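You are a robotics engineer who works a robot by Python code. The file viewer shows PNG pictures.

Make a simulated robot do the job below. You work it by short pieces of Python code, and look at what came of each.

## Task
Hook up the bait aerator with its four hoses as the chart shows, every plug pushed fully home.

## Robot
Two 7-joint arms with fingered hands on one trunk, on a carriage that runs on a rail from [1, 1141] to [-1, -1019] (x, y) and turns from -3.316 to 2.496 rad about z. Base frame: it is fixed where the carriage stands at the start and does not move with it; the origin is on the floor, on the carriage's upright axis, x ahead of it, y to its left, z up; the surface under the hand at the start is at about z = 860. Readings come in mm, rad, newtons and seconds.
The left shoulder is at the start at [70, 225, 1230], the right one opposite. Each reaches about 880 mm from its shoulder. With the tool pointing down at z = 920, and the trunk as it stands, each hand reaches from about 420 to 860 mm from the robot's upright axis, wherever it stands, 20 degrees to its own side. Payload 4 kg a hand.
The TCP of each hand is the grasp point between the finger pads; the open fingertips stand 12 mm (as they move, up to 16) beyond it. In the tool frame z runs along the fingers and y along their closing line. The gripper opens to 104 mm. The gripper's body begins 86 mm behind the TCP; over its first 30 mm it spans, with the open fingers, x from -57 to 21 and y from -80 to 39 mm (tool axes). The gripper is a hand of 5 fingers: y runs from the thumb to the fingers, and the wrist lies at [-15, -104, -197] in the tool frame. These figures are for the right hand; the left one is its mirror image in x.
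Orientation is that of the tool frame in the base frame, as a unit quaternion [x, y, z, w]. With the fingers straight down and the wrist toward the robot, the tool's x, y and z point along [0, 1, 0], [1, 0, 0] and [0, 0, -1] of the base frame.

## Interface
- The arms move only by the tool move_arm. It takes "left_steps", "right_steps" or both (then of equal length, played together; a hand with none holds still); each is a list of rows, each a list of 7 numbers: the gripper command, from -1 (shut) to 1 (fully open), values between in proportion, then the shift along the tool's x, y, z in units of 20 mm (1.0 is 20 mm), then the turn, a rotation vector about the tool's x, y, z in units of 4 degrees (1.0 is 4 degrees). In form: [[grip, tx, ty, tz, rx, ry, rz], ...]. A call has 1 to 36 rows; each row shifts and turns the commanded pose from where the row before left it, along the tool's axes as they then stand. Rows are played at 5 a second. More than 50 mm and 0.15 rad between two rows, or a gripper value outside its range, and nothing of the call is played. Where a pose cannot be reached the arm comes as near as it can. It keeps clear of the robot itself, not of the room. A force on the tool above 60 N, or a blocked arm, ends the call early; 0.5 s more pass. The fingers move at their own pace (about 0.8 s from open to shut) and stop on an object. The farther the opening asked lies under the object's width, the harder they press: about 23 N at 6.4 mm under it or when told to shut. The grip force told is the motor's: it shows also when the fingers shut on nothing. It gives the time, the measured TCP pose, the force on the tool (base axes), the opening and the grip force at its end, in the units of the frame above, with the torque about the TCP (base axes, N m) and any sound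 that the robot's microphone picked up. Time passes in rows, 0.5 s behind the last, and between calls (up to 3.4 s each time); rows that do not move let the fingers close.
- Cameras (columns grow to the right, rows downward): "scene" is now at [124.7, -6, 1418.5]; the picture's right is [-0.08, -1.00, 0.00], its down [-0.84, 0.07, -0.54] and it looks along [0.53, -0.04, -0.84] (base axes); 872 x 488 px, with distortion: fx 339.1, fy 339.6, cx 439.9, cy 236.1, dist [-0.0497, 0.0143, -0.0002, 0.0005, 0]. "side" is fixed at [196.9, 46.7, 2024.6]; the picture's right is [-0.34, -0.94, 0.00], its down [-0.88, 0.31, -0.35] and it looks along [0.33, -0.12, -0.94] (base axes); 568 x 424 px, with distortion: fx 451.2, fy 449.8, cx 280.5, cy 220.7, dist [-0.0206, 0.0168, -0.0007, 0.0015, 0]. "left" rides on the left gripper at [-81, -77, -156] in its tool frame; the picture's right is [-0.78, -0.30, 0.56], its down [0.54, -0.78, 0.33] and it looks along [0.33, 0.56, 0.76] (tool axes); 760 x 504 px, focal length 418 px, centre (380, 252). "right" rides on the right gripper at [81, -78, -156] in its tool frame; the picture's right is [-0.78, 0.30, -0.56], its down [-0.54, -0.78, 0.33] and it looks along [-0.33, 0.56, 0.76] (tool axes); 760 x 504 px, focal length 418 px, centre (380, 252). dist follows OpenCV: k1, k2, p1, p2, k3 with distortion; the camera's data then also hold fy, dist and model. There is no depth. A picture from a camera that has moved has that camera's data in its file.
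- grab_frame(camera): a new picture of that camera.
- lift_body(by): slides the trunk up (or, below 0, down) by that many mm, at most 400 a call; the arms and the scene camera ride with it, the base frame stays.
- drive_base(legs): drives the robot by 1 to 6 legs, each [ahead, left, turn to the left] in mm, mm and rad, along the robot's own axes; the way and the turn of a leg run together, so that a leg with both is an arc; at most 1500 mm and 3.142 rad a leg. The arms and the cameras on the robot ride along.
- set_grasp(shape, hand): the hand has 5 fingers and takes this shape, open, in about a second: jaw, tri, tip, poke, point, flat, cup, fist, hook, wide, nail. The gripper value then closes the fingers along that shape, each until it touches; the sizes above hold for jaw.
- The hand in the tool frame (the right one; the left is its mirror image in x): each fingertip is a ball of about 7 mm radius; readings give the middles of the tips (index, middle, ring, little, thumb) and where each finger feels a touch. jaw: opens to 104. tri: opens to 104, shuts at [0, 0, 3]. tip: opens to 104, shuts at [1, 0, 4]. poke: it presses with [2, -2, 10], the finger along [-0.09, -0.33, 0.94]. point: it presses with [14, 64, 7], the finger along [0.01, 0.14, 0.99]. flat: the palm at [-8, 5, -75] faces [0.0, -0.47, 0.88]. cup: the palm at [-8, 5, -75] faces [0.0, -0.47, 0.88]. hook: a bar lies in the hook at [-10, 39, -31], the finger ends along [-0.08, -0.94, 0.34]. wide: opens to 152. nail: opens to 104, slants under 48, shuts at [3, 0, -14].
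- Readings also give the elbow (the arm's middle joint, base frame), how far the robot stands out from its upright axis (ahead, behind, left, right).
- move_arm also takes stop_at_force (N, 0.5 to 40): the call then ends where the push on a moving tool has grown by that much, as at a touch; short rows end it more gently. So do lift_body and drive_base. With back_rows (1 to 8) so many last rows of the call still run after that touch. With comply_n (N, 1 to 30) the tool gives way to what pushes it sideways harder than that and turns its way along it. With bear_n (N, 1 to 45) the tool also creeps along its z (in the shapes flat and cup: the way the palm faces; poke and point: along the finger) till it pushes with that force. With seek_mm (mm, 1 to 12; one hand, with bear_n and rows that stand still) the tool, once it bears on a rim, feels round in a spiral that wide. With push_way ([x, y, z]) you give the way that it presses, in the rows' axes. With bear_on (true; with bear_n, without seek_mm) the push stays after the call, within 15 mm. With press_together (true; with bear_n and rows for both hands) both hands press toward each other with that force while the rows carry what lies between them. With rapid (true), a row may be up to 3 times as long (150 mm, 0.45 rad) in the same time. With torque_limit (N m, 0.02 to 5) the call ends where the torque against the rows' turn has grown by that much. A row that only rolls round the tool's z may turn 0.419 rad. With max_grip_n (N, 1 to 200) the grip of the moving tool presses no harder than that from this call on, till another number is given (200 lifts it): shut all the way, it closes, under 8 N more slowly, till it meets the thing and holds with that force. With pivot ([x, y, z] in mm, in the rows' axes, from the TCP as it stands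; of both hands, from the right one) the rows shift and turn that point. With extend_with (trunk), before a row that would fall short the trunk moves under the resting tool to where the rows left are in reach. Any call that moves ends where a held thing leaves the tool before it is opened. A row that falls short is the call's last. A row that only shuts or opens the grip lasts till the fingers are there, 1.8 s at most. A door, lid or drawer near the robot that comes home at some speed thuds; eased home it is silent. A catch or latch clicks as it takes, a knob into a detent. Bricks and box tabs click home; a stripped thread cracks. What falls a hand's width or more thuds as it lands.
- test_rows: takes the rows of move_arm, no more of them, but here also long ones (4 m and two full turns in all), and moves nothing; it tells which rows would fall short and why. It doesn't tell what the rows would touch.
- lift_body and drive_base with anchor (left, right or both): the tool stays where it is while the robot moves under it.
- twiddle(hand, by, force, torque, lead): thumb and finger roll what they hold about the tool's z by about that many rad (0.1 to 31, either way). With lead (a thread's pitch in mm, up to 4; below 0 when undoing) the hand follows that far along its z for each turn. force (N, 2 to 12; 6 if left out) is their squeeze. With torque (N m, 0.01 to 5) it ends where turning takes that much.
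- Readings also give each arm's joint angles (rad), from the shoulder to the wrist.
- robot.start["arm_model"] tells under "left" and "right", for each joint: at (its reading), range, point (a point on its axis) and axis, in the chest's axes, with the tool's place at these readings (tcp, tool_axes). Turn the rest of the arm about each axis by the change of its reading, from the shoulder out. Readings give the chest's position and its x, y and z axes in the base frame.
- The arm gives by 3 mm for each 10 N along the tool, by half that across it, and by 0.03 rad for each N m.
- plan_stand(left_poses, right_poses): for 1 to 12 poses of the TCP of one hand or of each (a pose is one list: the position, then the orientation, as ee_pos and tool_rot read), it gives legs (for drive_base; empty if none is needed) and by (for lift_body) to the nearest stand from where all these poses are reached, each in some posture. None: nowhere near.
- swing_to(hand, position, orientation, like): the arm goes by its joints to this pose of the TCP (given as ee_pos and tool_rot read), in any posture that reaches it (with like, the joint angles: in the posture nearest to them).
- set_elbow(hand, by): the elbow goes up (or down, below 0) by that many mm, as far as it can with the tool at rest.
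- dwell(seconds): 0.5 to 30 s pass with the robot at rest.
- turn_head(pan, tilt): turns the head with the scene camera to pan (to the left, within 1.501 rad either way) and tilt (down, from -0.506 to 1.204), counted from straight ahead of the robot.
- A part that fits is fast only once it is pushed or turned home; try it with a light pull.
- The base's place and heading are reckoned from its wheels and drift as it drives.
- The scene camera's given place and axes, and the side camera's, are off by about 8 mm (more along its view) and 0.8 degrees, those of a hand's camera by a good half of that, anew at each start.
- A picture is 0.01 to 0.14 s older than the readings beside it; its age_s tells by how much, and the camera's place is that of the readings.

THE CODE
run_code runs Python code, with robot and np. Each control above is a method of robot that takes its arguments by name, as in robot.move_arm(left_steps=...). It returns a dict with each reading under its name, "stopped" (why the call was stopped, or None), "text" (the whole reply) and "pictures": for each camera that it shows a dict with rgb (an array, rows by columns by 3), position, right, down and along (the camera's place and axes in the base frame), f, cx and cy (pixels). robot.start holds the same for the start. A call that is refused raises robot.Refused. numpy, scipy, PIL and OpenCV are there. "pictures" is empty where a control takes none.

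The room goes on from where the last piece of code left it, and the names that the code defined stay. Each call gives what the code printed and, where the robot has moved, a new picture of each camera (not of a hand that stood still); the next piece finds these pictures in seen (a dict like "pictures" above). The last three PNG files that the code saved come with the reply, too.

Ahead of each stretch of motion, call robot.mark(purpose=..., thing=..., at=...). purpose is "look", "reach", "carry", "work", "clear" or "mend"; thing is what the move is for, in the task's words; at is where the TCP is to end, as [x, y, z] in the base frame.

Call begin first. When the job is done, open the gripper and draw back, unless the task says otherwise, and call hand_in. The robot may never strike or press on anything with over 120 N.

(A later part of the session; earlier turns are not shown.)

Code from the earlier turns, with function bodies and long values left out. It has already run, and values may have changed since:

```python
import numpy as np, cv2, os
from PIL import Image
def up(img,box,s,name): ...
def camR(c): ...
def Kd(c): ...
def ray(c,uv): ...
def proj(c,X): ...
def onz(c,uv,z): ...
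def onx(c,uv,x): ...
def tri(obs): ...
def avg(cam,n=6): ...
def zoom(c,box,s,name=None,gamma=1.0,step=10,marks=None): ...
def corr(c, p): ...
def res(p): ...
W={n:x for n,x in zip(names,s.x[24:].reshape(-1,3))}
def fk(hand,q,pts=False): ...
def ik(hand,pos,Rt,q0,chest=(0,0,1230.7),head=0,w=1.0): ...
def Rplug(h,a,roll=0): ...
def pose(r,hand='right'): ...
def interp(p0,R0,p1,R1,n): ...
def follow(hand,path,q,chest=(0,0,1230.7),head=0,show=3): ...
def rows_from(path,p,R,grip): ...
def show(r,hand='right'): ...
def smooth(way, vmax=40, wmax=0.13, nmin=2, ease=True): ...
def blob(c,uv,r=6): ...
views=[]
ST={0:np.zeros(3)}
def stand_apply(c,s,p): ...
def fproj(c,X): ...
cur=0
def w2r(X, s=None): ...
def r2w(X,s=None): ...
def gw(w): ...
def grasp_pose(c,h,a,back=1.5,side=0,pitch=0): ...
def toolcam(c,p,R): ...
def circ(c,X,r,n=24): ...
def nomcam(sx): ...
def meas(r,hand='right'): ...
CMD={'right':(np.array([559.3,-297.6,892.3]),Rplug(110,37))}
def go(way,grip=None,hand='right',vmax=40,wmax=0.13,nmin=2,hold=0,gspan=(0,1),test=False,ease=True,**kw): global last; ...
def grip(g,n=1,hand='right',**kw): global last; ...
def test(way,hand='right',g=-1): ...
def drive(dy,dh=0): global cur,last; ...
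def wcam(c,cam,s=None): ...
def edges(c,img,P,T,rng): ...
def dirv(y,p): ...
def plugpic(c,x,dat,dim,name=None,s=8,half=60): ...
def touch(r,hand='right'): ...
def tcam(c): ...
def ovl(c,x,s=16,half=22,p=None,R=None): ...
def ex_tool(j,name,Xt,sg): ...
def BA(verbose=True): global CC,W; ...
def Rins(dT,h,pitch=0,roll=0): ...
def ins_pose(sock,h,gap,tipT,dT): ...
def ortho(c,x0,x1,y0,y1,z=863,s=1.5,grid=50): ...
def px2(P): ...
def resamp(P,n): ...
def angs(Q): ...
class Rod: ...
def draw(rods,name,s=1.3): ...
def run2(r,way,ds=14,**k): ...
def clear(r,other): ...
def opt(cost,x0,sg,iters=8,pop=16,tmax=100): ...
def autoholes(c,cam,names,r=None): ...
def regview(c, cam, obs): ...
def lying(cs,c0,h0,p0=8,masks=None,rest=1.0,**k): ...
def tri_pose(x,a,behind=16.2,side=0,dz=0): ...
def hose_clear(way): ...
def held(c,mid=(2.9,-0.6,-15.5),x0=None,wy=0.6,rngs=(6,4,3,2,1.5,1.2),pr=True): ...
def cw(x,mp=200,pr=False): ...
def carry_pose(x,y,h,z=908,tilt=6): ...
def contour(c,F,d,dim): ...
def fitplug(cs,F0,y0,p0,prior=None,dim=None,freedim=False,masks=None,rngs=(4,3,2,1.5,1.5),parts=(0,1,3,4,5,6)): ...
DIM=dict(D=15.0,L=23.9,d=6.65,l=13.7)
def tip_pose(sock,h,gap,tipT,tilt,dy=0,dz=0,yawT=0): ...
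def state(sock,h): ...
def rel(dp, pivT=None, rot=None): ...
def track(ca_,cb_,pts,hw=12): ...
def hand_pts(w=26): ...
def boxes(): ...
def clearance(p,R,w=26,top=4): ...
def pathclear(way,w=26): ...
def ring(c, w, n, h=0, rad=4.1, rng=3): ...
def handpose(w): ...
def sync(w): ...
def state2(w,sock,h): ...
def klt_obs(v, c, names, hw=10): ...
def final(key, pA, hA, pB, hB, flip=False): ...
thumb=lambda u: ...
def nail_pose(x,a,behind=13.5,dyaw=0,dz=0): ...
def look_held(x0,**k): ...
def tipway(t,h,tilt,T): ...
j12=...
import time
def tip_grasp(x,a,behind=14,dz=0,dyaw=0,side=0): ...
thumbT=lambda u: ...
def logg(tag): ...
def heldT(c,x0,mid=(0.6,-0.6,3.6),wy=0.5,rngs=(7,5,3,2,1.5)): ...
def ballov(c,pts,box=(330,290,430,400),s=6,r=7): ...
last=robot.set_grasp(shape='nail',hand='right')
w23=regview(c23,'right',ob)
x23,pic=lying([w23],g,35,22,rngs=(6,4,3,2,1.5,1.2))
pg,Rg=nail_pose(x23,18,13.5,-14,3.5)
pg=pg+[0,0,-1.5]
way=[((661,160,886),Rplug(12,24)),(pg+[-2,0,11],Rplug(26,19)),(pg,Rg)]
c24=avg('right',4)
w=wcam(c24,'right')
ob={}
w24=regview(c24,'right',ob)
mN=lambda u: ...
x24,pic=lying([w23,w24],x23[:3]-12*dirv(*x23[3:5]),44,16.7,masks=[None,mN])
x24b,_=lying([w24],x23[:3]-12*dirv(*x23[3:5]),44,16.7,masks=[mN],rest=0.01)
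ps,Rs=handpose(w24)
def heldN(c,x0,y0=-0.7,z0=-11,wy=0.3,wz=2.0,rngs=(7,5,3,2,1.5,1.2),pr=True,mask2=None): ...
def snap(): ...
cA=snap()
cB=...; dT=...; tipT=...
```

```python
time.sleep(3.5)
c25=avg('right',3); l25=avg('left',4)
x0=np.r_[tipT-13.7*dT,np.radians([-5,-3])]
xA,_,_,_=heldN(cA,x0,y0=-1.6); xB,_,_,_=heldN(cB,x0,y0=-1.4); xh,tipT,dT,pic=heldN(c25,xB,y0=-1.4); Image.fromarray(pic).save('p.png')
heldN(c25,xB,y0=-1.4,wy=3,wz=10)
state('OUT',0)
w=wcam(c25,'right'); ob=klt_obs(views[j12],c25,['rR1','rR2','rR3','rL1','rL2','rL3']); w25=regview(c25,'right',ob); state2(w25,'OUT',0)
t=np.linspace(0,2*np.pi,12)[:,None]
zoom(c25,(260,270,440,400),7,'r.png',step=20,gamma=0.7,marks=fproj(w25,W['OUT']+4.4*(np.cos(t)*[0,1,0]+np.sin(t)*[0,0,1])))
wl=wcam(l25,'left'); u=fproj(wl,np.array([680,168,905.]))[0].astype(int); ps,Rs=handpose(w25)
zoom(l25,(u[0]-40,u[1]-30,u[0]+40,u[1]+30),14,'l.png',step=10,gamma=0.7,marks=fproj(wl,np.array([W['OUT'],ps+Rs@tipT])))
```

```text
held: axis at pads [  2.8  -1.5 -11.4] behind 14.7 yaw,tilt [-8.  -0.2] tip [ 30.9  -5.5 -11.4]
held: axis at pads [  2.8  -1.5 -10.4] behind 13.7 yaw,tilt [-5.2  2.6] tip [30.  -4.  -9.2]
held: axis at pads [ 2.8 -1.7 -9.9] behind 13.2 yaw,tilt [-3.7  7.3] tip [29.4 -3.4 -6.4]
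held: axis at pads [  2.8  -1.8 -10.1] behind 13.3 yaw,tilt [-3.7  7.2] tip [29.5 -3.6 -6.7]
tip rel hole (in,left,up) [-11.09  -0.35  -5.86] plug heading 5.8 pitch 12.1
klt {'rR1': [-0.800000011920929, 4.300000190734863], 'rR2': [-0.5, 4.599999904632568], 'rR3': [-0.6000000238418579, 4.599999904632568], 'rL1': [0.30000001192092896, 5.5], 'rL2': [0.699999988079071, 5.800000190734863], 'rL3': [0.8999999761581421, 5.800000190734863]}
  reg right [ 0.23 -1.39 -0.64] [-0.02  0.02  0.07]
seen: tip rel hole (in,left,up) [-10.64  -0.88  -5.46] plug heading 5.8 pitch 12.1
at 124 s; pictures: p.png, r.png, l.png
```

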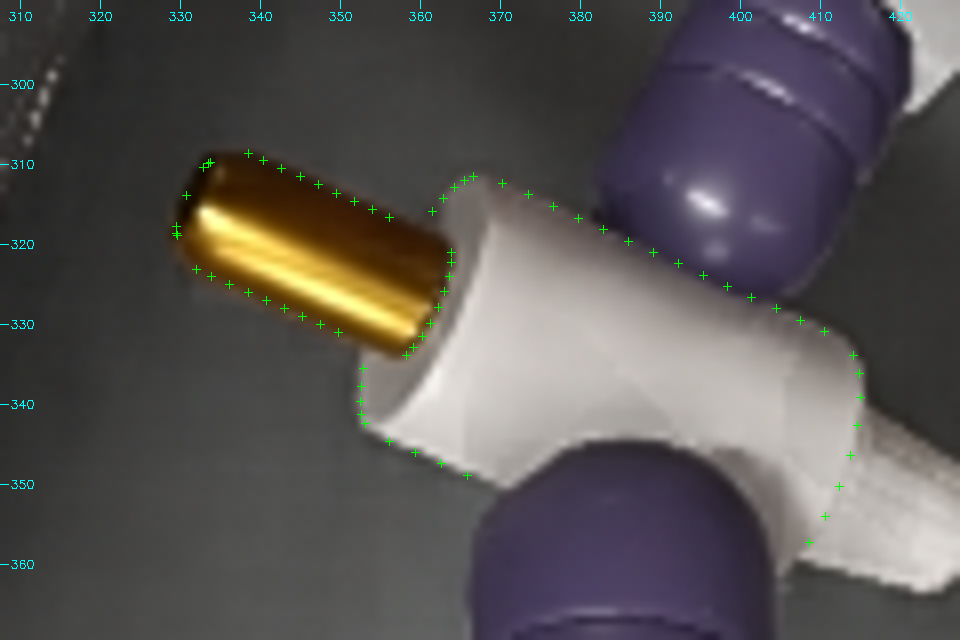

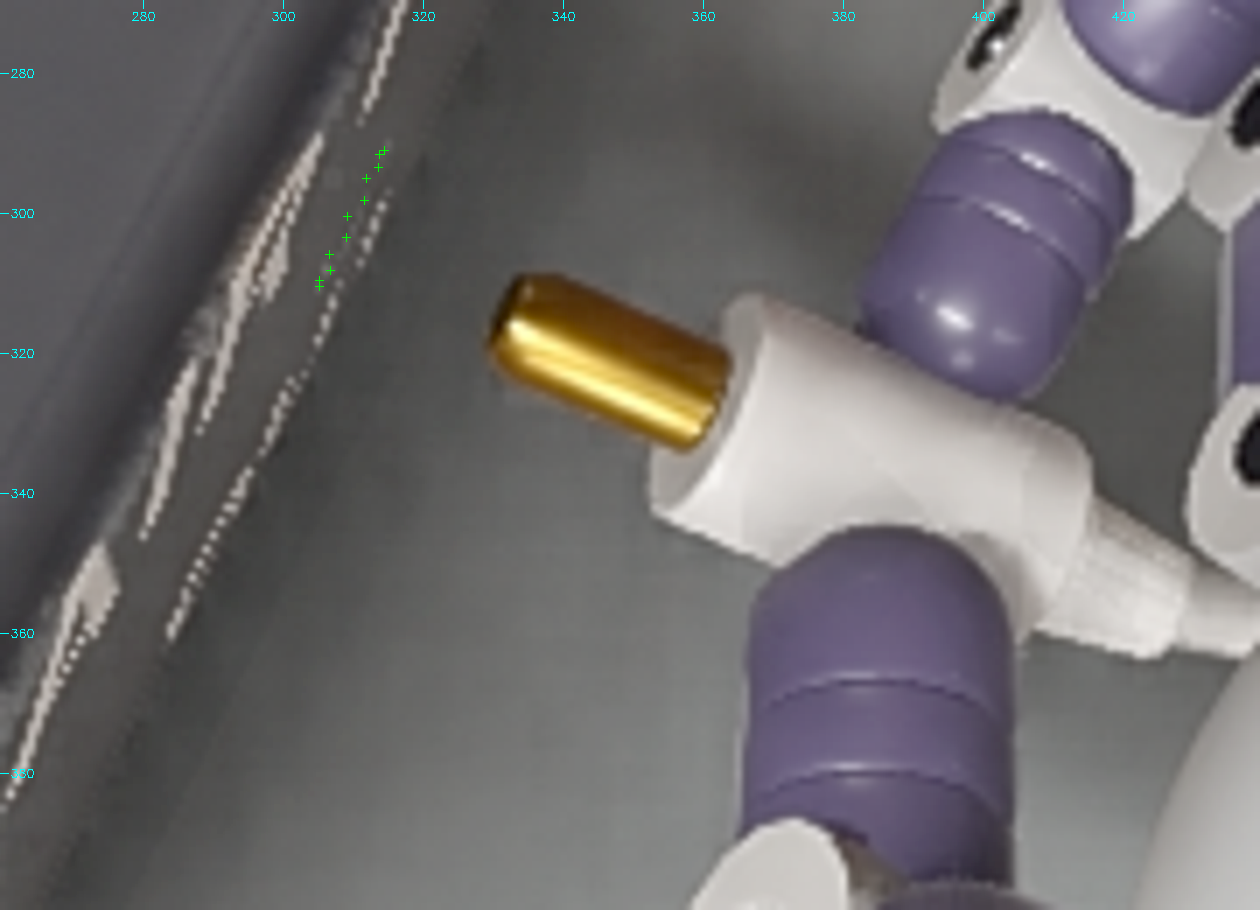

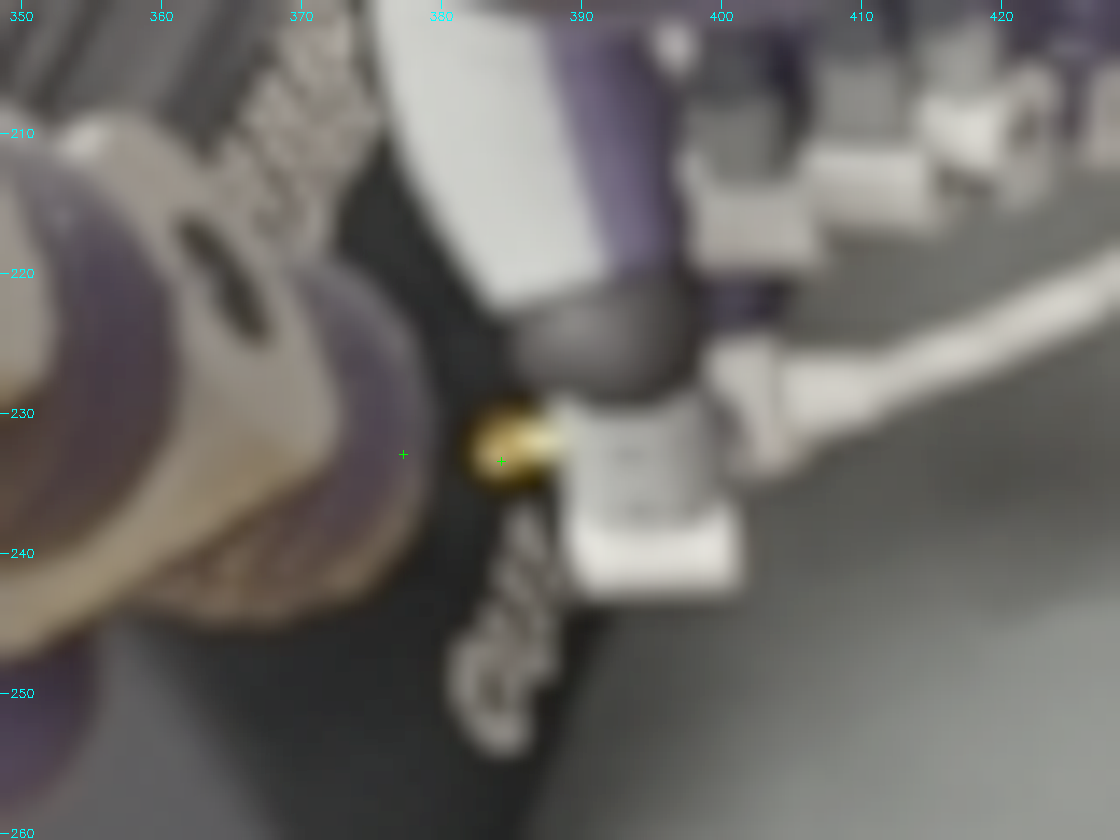

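```python
def aim(ps,Rs,sock,h,depth,heading,tilt,dy=0,dz=0,T=None):
    # command that brings the pin's tip to `depth` on the socket's axis; ps,Rs: seen pose (world) of the present command
    T=tipT if T is None else T
    pc,Rc=CMD['right']; n=dirv(np.radians(h),0); l=np.cross([0,0,1],n)
    Rn=Rplug(heading-np.degrees(ST[cur][2]),tilt); Rt=Rn@Rc.T@Rs
    want=W[sock]+depth*n+dy*l+[0,0,dz]-Rt@T
    return pc+w2r(want)-w2r(ps),Rn
RIBS=['rR1','rR2','rR3','rL1','rL2','rL3']
def see_out():
    global xh,tipT,dT
    c=snap(); xh,tipT,dT,pic=heldN(c,xh,y0=-1.6,z0=-10,rngs=(3,2,1.5,1.2))
    w=regview(c,'right',klt_obs(views[j12],c,RIBS)); state('OUT',0); state2(w,'OUT',0)
    ps,Rs=handpose(w); pm,Rm=meas(last); return c,w,(2*ps+r2w(pm))/3,Rs,pic
c,w,ps,Rs,pic=see_out()
pH=aim(ps,Rs,'OUT',0,13.7,-2,12); print(clearance(*pH,14,2))
if abs(np.degrees(xh[4])-7)<5:
    a=aim(ps,Rs,'OUT',0,-2.5,-1,17,dz=0.2); b=aim(ps,Rs,'OUT',0,3.5,-1,16.5,dz=0.3)
    robot.mark(purpose='carry',thing='white hose plug',at=b[0].round(0).tolist())
    go([a,b],vmax=2.6,wmax=0.03,stop_at_force=2.5); logg('w2 engage')
    c26=snap(); zoom(c26,(280,270,460,400),7,'r.png',step=20,gamma=0.7)
```

```text
held: axis at pads [ 2.8 -2.3 -9.6] behind 13.2 yaw,tilt [-3.6  8.3] tip [29.4 -4.  -5.8]
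klt {'rR1': [-0.800000011920929, 4.199999809265137], 'rR2': [-0.699999988079071, 4.599999904632568], 'rR3': [-0.8999999761581421, 4.699999809265137], 'rL1': [0.10000000149011612, 5.5], 'rL2': [0.4000000059604645, 5.800000190734863], 'rL3': [0.699999988079071, 5.800000190734863]}
  reg right [ 0.28 -1.38 -0.63] [-0.01  0.02  0.09]
tip rel hole (in,left,up) [-10.9    0.23  -6.48] plug heading 5.7 pitch 11.2
seen: tip rel hole (in,left,up) [-10.48  -0.32  -5.98] plug heading 5.7 pitch 11.2
[('pump', (np.float64(5.6), [3.0, -45.0, -62.0])), ('manifold', (np.float64(73.6), [2.0, 47.0, -39.0]))]
t 131.1 stopped stopped in row 8 (right hand): the force on the tool changed by as much as was asked; the commanded pose now lies on the row's line, as far along as the tool got | pos [677.  166.7 896.6] | F [-0.5, 0.0, -0.7] T [0.03, -0.02, 0.01] | w 7.8 gf 10.3 | q [0.922, -0.019, -0.75, 1.028, -0.133, -1.918, 2.138] elb [345.7, 87.7, 1034.8] base [-5.5, 295.1, 0.001] chest [-0.3, 293.9, 1229.8]
   >> right_touch: [[0.9, 4.5, -10.2], -, -, -, [2.1, -8.6, -11.1]]
   >> right joints allow a turn about the tool's z of: [0.873, -4.189]
   >> stopped in row 8 (right hand): the force on the tool changed by as much as was asked; the commanded pose now lies on the row's line, as far along as the tool got
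   meas [676.8 167.3 896.1] err [-1.1 -0.4  1.1] [-0.03  0.09 -0.01]
   tips [  2.7   9.1 -15. ] [  2.2 -13.7 -14.6] touch [[0.9, 4.5, -10.2], [2.1, -8.6, -11.1]]
at 131 s; pictures: scene, right, side, r.png
```

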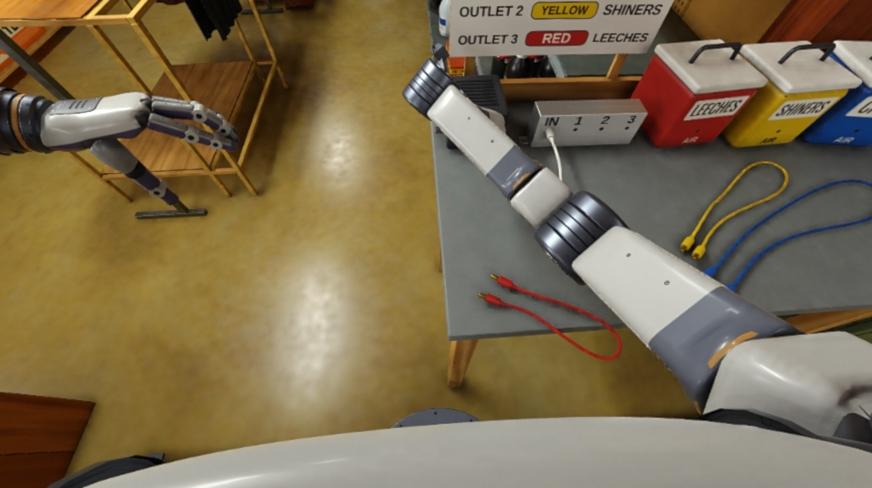

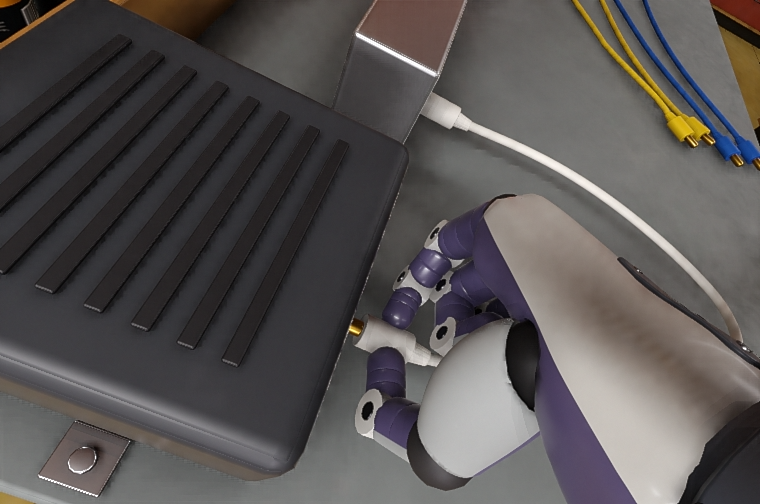

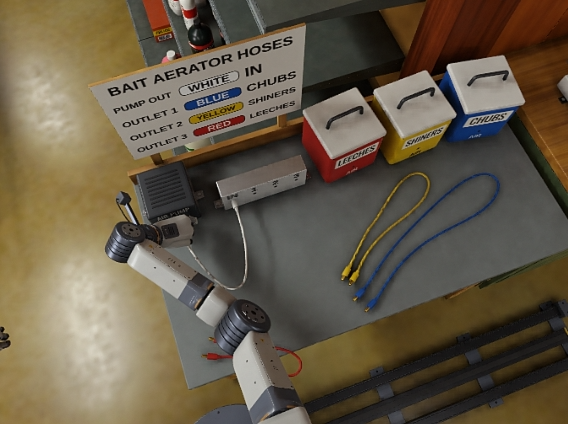

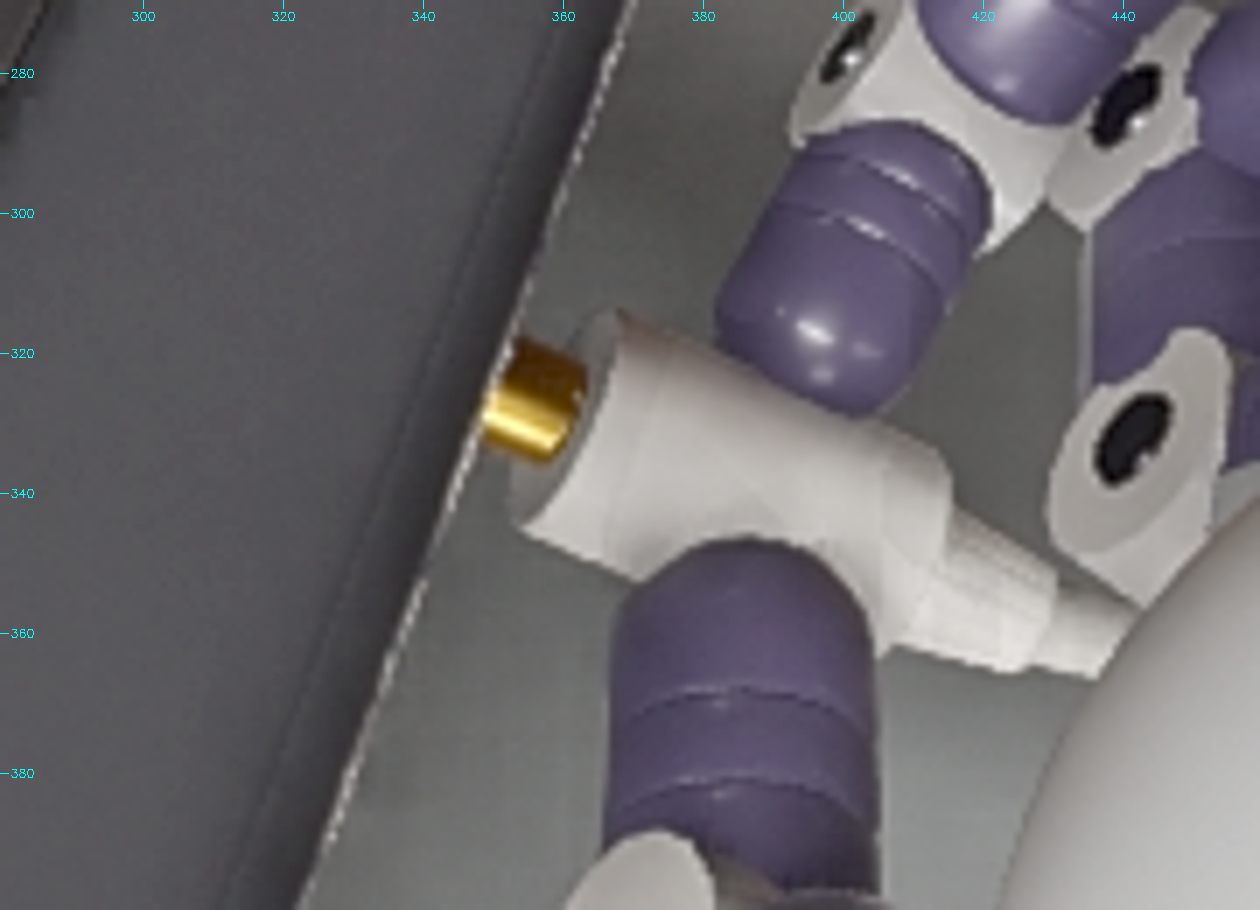

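```python
def see_out(mask2=None):
    global xh,tipT,dT
    c=snap(); xh,tipT,dT,pic=heldN(c,xh,y0=-2.0,z0=-9.7,wz=1,rngs=(3,2,1.5,1.2),mask2=mask2)
    w=regview(c,'right',klt_obs(views[j12],c,RIBS)); state('OUT',0); state2(w,'OUT',0)
    ps,Rs=handpose(w); pm,Rm=meas(last); return c,w,(2*ps+r2w(pm))/3,Rs,pic
c,w,ps,Rs,pic=see_out(lambda u:u[:,0]>353+(320-u[:,1])*0.42+2); Image.fromarray(pic).save('p.png')
l26=avg('left',3); wl=wcam(l26,'left'); u=fproj(wl,np.array([680,168,905.]))[0].astype(int)
zoom(l26,(u[0]-40,u[1]-30,u[0]+40,u[1]+30),14,'l.png',step=10,gamma=0.7,marks=fproj(wl,np.array([W['OUT'],ps+Rs@tipT])))
print(CMD['right'][0],ps)
```

```text
held: axis at pads [ 2.8 -2.7 -9.9] behind 12.9 yaw,tilt [-1.4  9.9] tip [29.  -3.3 -5.3]
klt {'rR1': [-0.30000001192092896, 3.0], 'rR2': [-0.30000001192092896, 3.5], 'rR3': [-0.4000000059604645, 3.4000000953674316], 'rL1': [-0.30000001192092896, 5.099999904632568], 'rL2': [-0.30000001192092896, 5.199999809265137], 'rL3': [-0.30000001192092896, 5.099999904632568]}
  reg right [ 0.03 -1.22  0.11] [0.   0.01 0.06]
tip rel hole (in,left,up) [ 3.16 -0.4   0.  ] plug heading 0.4 pitch 6.5
seen: tip rel hole (in,left,up) [ 3.43 -0.71 -0.06] plug heading 0.4 pitch 6.5
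[676.81 167.31 896.1 ] [677.23 166.75 896.05]
at 131 s; pictures: p.png, l.png
```

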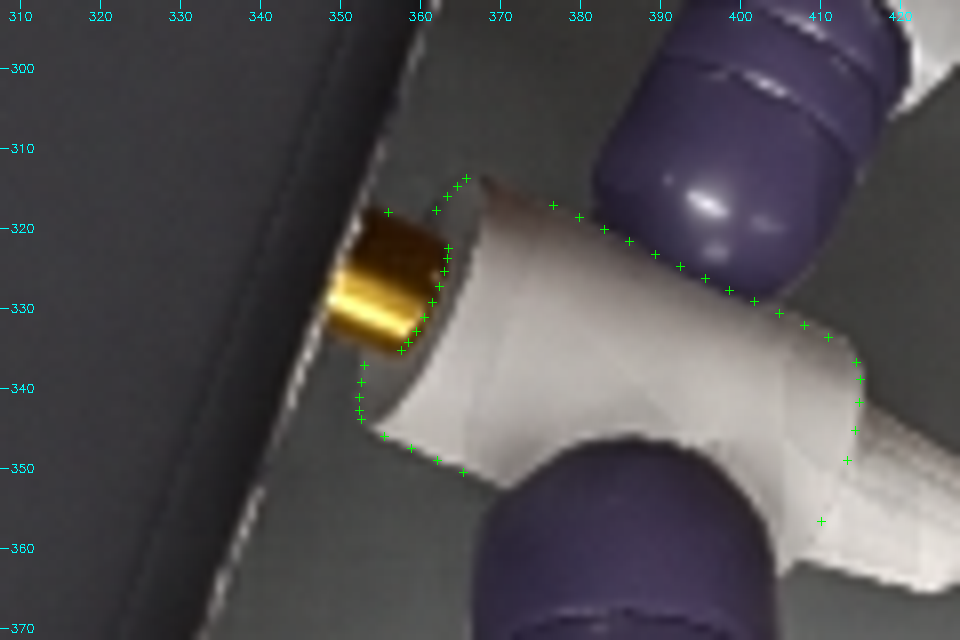

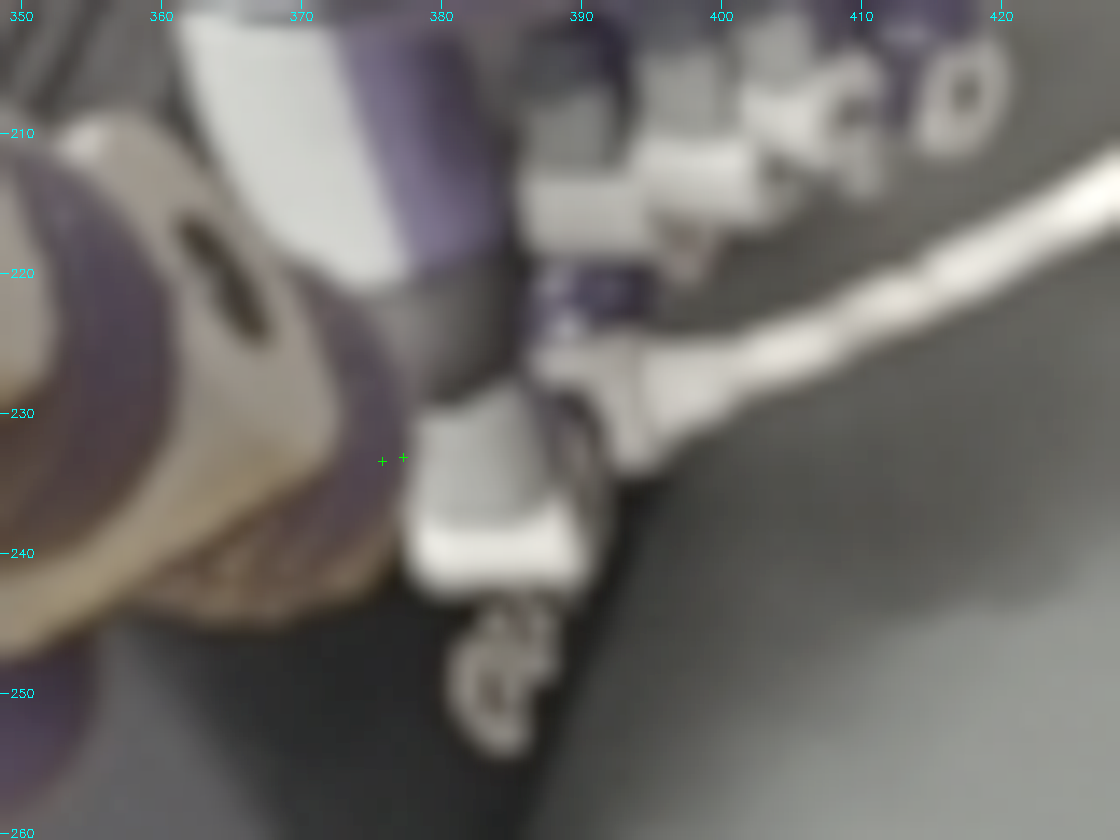

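```python
a=aim(ps,Rs,'OUT',0,8,-1,13,dy=-0.2,dz=-0.1); b=aim(ps,Rs,'OUT',0,22,-1,12.5,dy=-0.2,dz=-0.1)
robot.mark(purpose='work',thing='white hose plug',at=(b[0]-[8,0,0]).round(0).tolist())
go([a,b],vmax=1.8,wmax=0.025,stop_at_force=13,max_grip_n=13); logg('w2 push'); state('OUT',0)
c27=snap(); zoom(c27,(280,270,460,400),7,'r.png',step=20,gamma=0.7)
```

```text
t 133.9 stopped stopped in row 11 (right hand): the force on the tool changed by as much as was asked; the commanded pose now lies on the row's line, as far along as the tool got | pos [686.  169.5 898.7] | F [-3.6, 0.2, 0.1] T [0.0, -0.09, 0.08] | w 8.1 gf 12.9 | q [1.031, -0.024, -0.859, 0.873, 0.04, -1.897, 2.161] elb [367.3, 92.9, 1064.8] base [-5.5, 295.1, 0.001] chest [-1.0, 293.1, 1229.6]
   >> right_touch: [[1.1, 5.5, -10.4], -, -, -, [1.1, -9.2, -11.9]]
   >> right joints allow a turn about the tool's z of: [0.524, -3.84]
   >> stopped in row 11 (right hand): the force on the tool changed by as much as was asked; the commanded pose now lies on the row's line, as far along as the tool got
   meas [686.3 168.6 898.1] err [-8.4  0.9  0.3] [-0.21  0.01 -0.24]
   tips [  4.   10.5 -14.2] [  1.1 -13.7 -15.2] touch [[1.1, 5.5, -10.4], [1.1, -9.2, -11.9]]
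tip rel hole (in,left,up) [13.46  0.8   0.19] plug heading 0.1 pitch 2.6
at 134 s; pictures: scene, right, side, r.png
```

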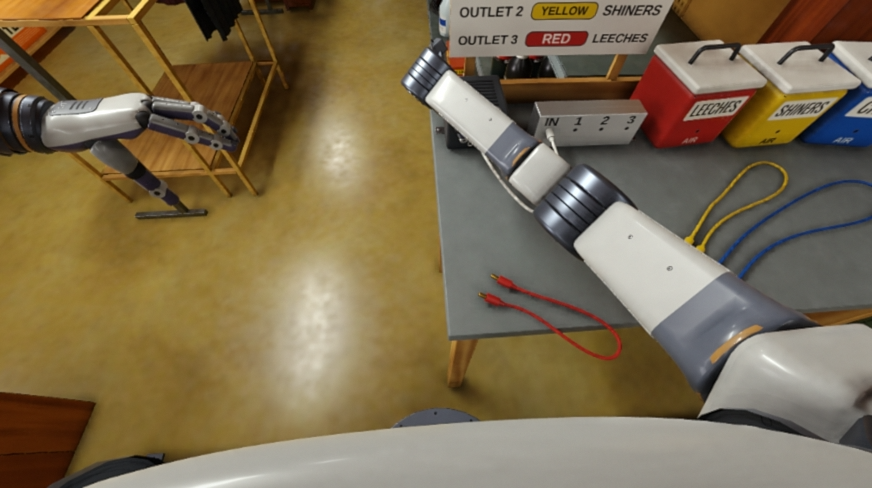

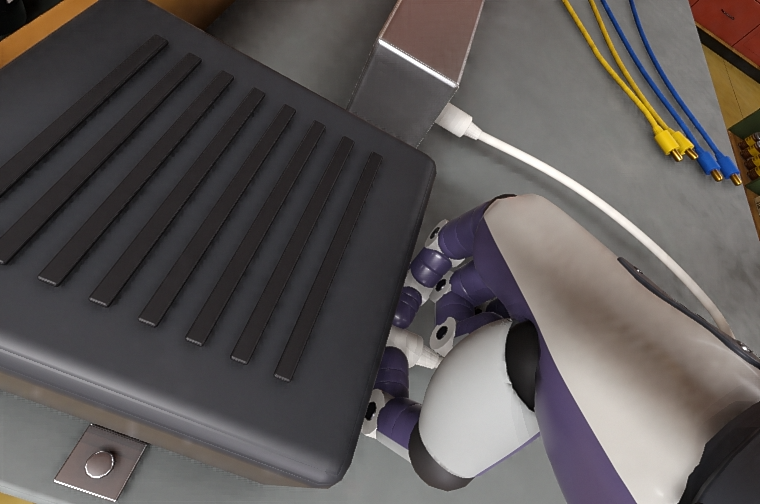

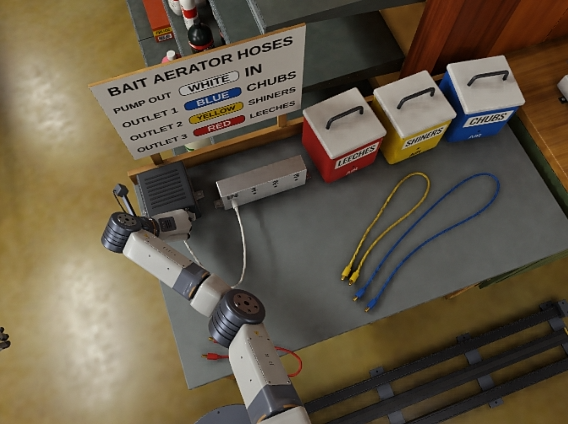

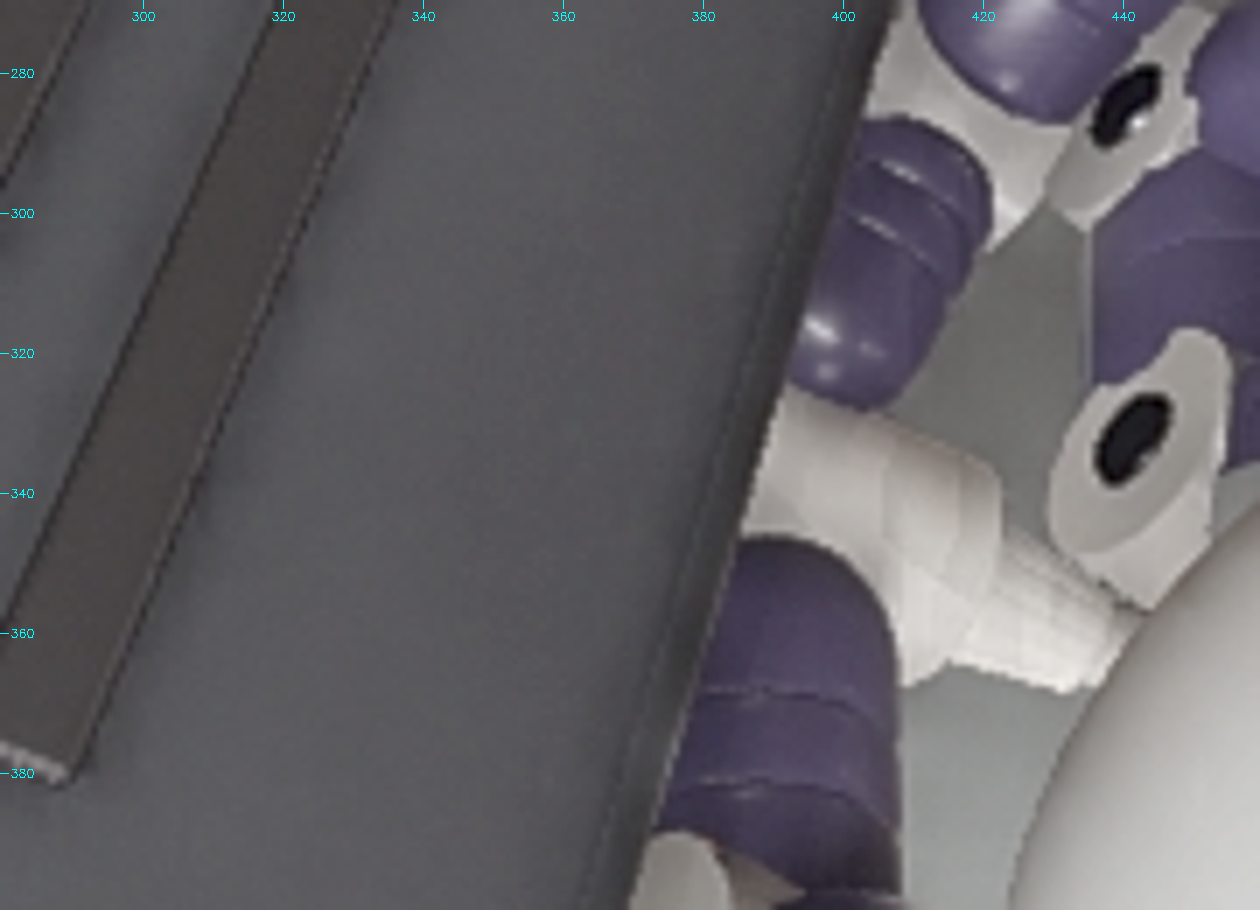

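```python
xh[:3]-=3.5*dirv(*xh[3:5])
c,w,ps,Rs,pic=see_out(lambda u:u[:,0]>392+(320-u[:,1])*0.33+2); Image.fromarray(pic).save('p.png')
print(ps,clearance(w2r(ps),Rs,14,1))
l27=avg('left',4); wl=wcam(l27,'left'); u=fproj(wl,np.array([680,168,905.]))[0].astype(int)
zoom(l27,(u[0]-40,u[1]-30,u[0]+40,u[1]+30),14,'l.png',step=10,gamma=0.7,marks=fproj(wl,np.array([W['OUT'],ps+Rs@tipT])))
# the seated plug in IN for comparison
P_,T_,I_=contour(w,W['IN'],np.array([1.,0,0]),DIM); zoom(c,(410,80,500,160),10,'r.png',marks=fproj(w,P_[(I_==0)|(I_==3)]))
print(last['text'])
```

```text
held: axis at pads [ 2.8 -2.  -9.1] behind 8.1 yaw,tilt [-4.9 -2.9] tip [ 24.5  -3.9 -10.2]
klt {'rR1': [-2.0, -1.7999999523162842], 'rR2': [-2.299999952316284, -1.0], 'rR3': [-1.2000000476837158, -0.5], 'rL1': [-0.6000000238418579, -1.2000000476837158], 'rL2': [-0.10000000149011612, -1.0], 'rL3': [0.0, -1.2000000476837158]}
  reg right [ 0.17  0.07 -0.45] [-0.16  0.11  0.25]
tip rel hole (in,left,up) [8.04 1.5  4.05] plug heading 3.9 pitch 15.3
seen: tip rel hole (in,left,up) [7.86 1.11 3.81] plug heading 3.6 pitch 15.3
[686.36 168.05 897.96] [('pump', (np.float64(6.9), [2.0, -14.0, -14.0]))]
time_s: 133.9
left_ee_pos: [449.9, 584.7, 1089.6]
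left_tool_rot: [0.951, 0.168, -0.045, 0.254]
left_ft_force: [-1.2, 0.3, 0.5]
left_torque: [0.0, 0.03, 0.0]
left_grip_width: 103.9
left_grip_force: 0.0
left_shape: jaw
left_fingertips: [[-6.3, 58.6, 3.2], [11.1, 59.0, 4.4], [28.0, 60.8, -0.1], [42.4, 57.8, -19.1], [-0.5, -59.1, 1.6]]
left_joint angles: [1.309, 1.477, -1.353, 1.805, 2.639, -1.054, -1.171]
left_elbow: [122.3, 854.0, 1219.8]
right_ee_pos: [686.0, 169.5, 898.7]
right_tool_rot: [0.994, -0.011, 0.109, 0.003]
right_ft_force: [-3.6, 0.2, 0.1]
right_torque: [0.0, -0.09, 0.08]
right_grip_width: 8.1
right_grip_force: 12.9
right_shape: nail
right_fingertips: [[4.0, 10.5, -14.2], [-8.1, -1.9, -58.5], [-24.8, -5.4, -64.5], [-37.5, -5.7, -71.2], [1.1, -13.7, -15.2]]
right_touch: [[1.1, 5.5, -10.4], -, -, -, [1.1, -9.2, -11.9]]
right_joint angles: [1.031, -0.024, -0.859, 0.873, 0.04, -1.897, 2.161]
right_elbow: [367.3, 92.9, 1064.8]
right joints allow a turn about the tool's z of: [0.524, -3.84]
trunk travel left (down, up): [-725.0, 215.0]
robot x, y, heading: [-5.5, 295.1, 0.001]
stands out: [694.0, 228.0, 1068.0, 1533.0]
chest position: [-1.0, 293.1, 1229.6]
chest axes: [[1.0, 0.0013, 0.0009], [-0.0013, 1.0, -0.0002], [-0.0009, 0.0002, 1.0]]
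head pan, tilt: [-0.08, 1.005]
stopped in row 11 (right hand): the force on the tool changed by as much as was asked; the commanded pose now lies on the row's line, as far along as the tool got
at 134 s; pictures: p.png, l.png, r.png
```

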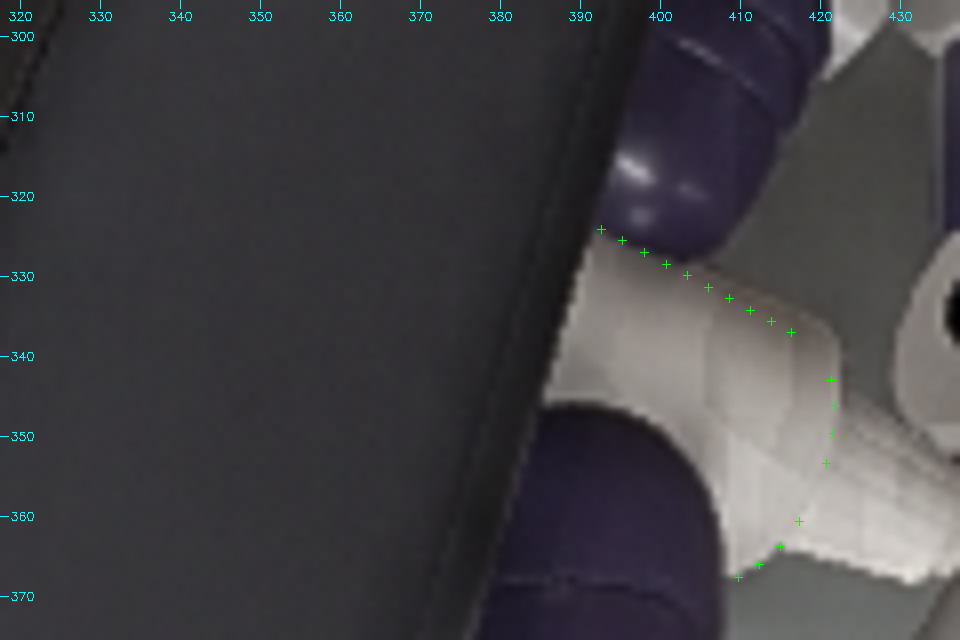

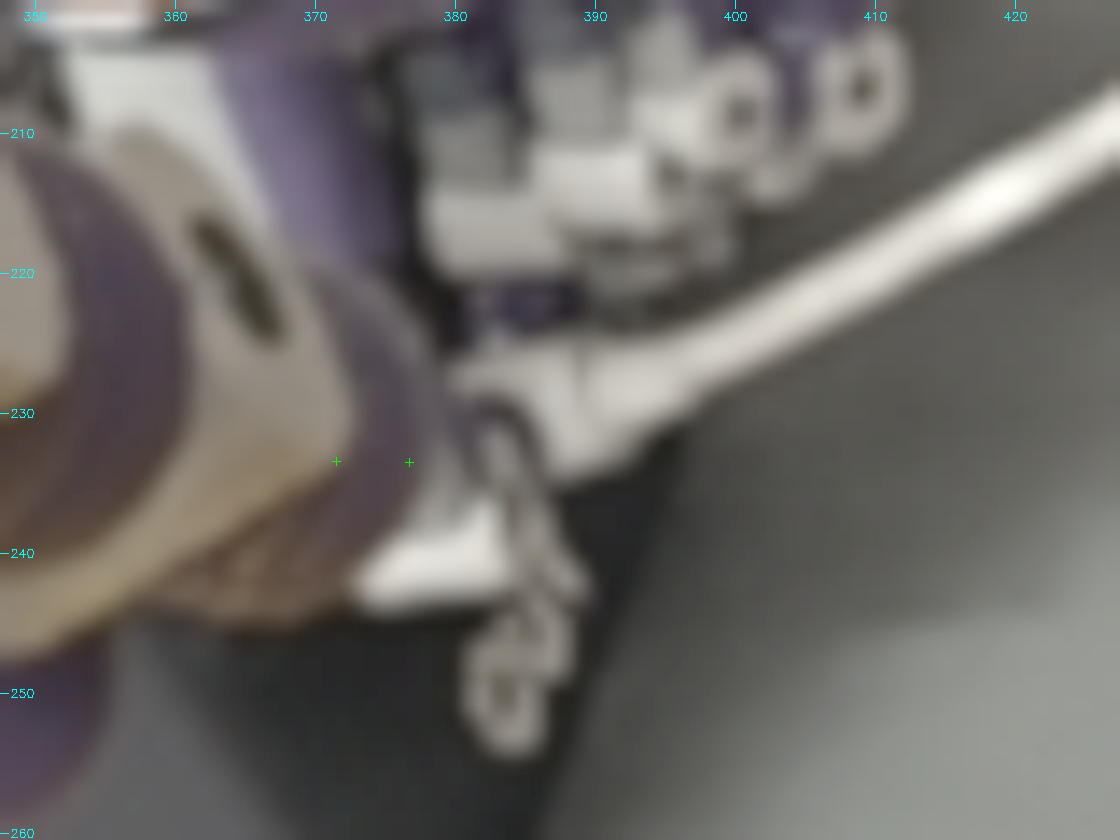

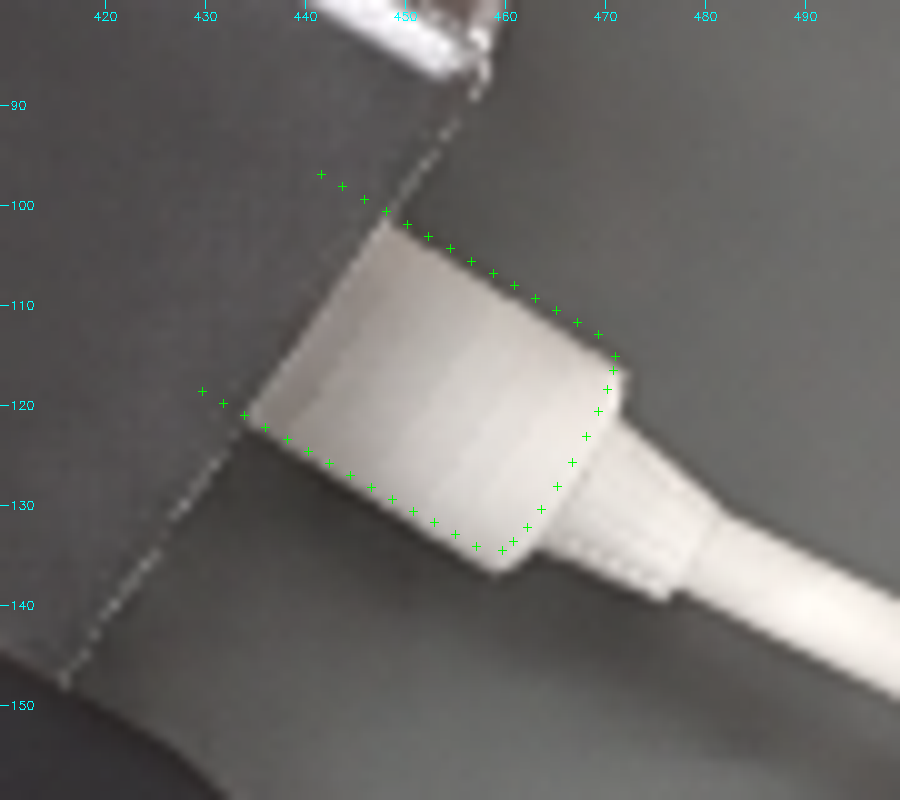

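```python
p,R=CMD['right']; R2=Rplug(0,13)
robot.mark(purpose='work',thing='white hose plug',at=[680,168,898])
go([(p+[-1,0,0],R)],grip=gw(19),nmin=2,gspan=(0,0.5))
go([(p+[-9,-0.4,-0.8],R2)],vmax=4)
c28=snap()
grip(-1,2,max_grip_n=22); logg('w2 regrip'); c29=snap()
Image.fromarray(np.hstack([zoom(c_,(330,280,450,380),7) for c_ in (c28,c29)])).save('r.png')
```

```text
t 135.9 stopped None | pos [685.8 168.4 898.3] | F [-1.2, 0.1, -0.1] T [-0.01, -0.02, -0.04] | w 19.0 gf 0.0 | q [1.031, -0.023, -0.859, 0.878, 0.038, -1.899, 2.161] elb [367.7, 92.9, 1067.2] base [-5.5, 295.1, 0.001] chest [-0.4, 293.9, 1229.9]
   >> right joints allow a turn about the tool's z of: [0.524, -3.84]
   meas [686.3 168.2 898.3] err [ 1.1 -0.3  0.1] [-0.01 -0.02  0.1 ]
t 137.0 stopped None | pos [678.1 167.1 897.4] | F [1.0, -0.7, 0.5] T [0.04, -0.01, -0.04] | w 18.8 gf 0.0 | q [0.993, 0.01, -0.86, 0.972, 0.037, -1.918, 2.157] elb [362.7, 81.6, 1056.0] base [-5.5, 295.1, 0.001] chest [-0.3, 294.0, 1229.9]
   >> right joints allow a turn about the tool's z of: [0.698, -3.84]
   meas [678.4 167.7 896.7] err [ 1.2 -0.5 -0.6] [ 0.25 -0.18  0.15]
t 138.6 stopped None | pos [679.2 168.3 897.2] | F [0.3, 2.3, 0.8] T [-0.03, -0.02, 0.02] | w 7.8 gf 22.0 | q [0.997, 0.009, -0.862, 0.97, 0.037, -1.916, 2.155] elb [362.8, 77.0, 1058.4] base [-5.5, 295.1, 0.001] chest [-0.4, 294.4, 1229.9]
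   >> left_mean force: [-0.02, -0.09, -0.16]
   >> right_mean force: [-0.11, 1.53, 0.08]
   >> right_touch: [[1.3, 5.7, -11.0], -, -, -, [3.1, -8.9, -13.0]]
   >> right joints allow a turn about the tool's z of: [0.698, -3.84]
   tips [3.0, 10.1, -14.3] [2.0, -12.8, -15.2]
   tips [  3.   10.1 -14.3] [  2.  -12.8 -15.2] touch [[1.3, 5.7, -11.0], [3.1, -8.9, -13.0]]
at 139 s; pictures: scene, right, side, r.png
```

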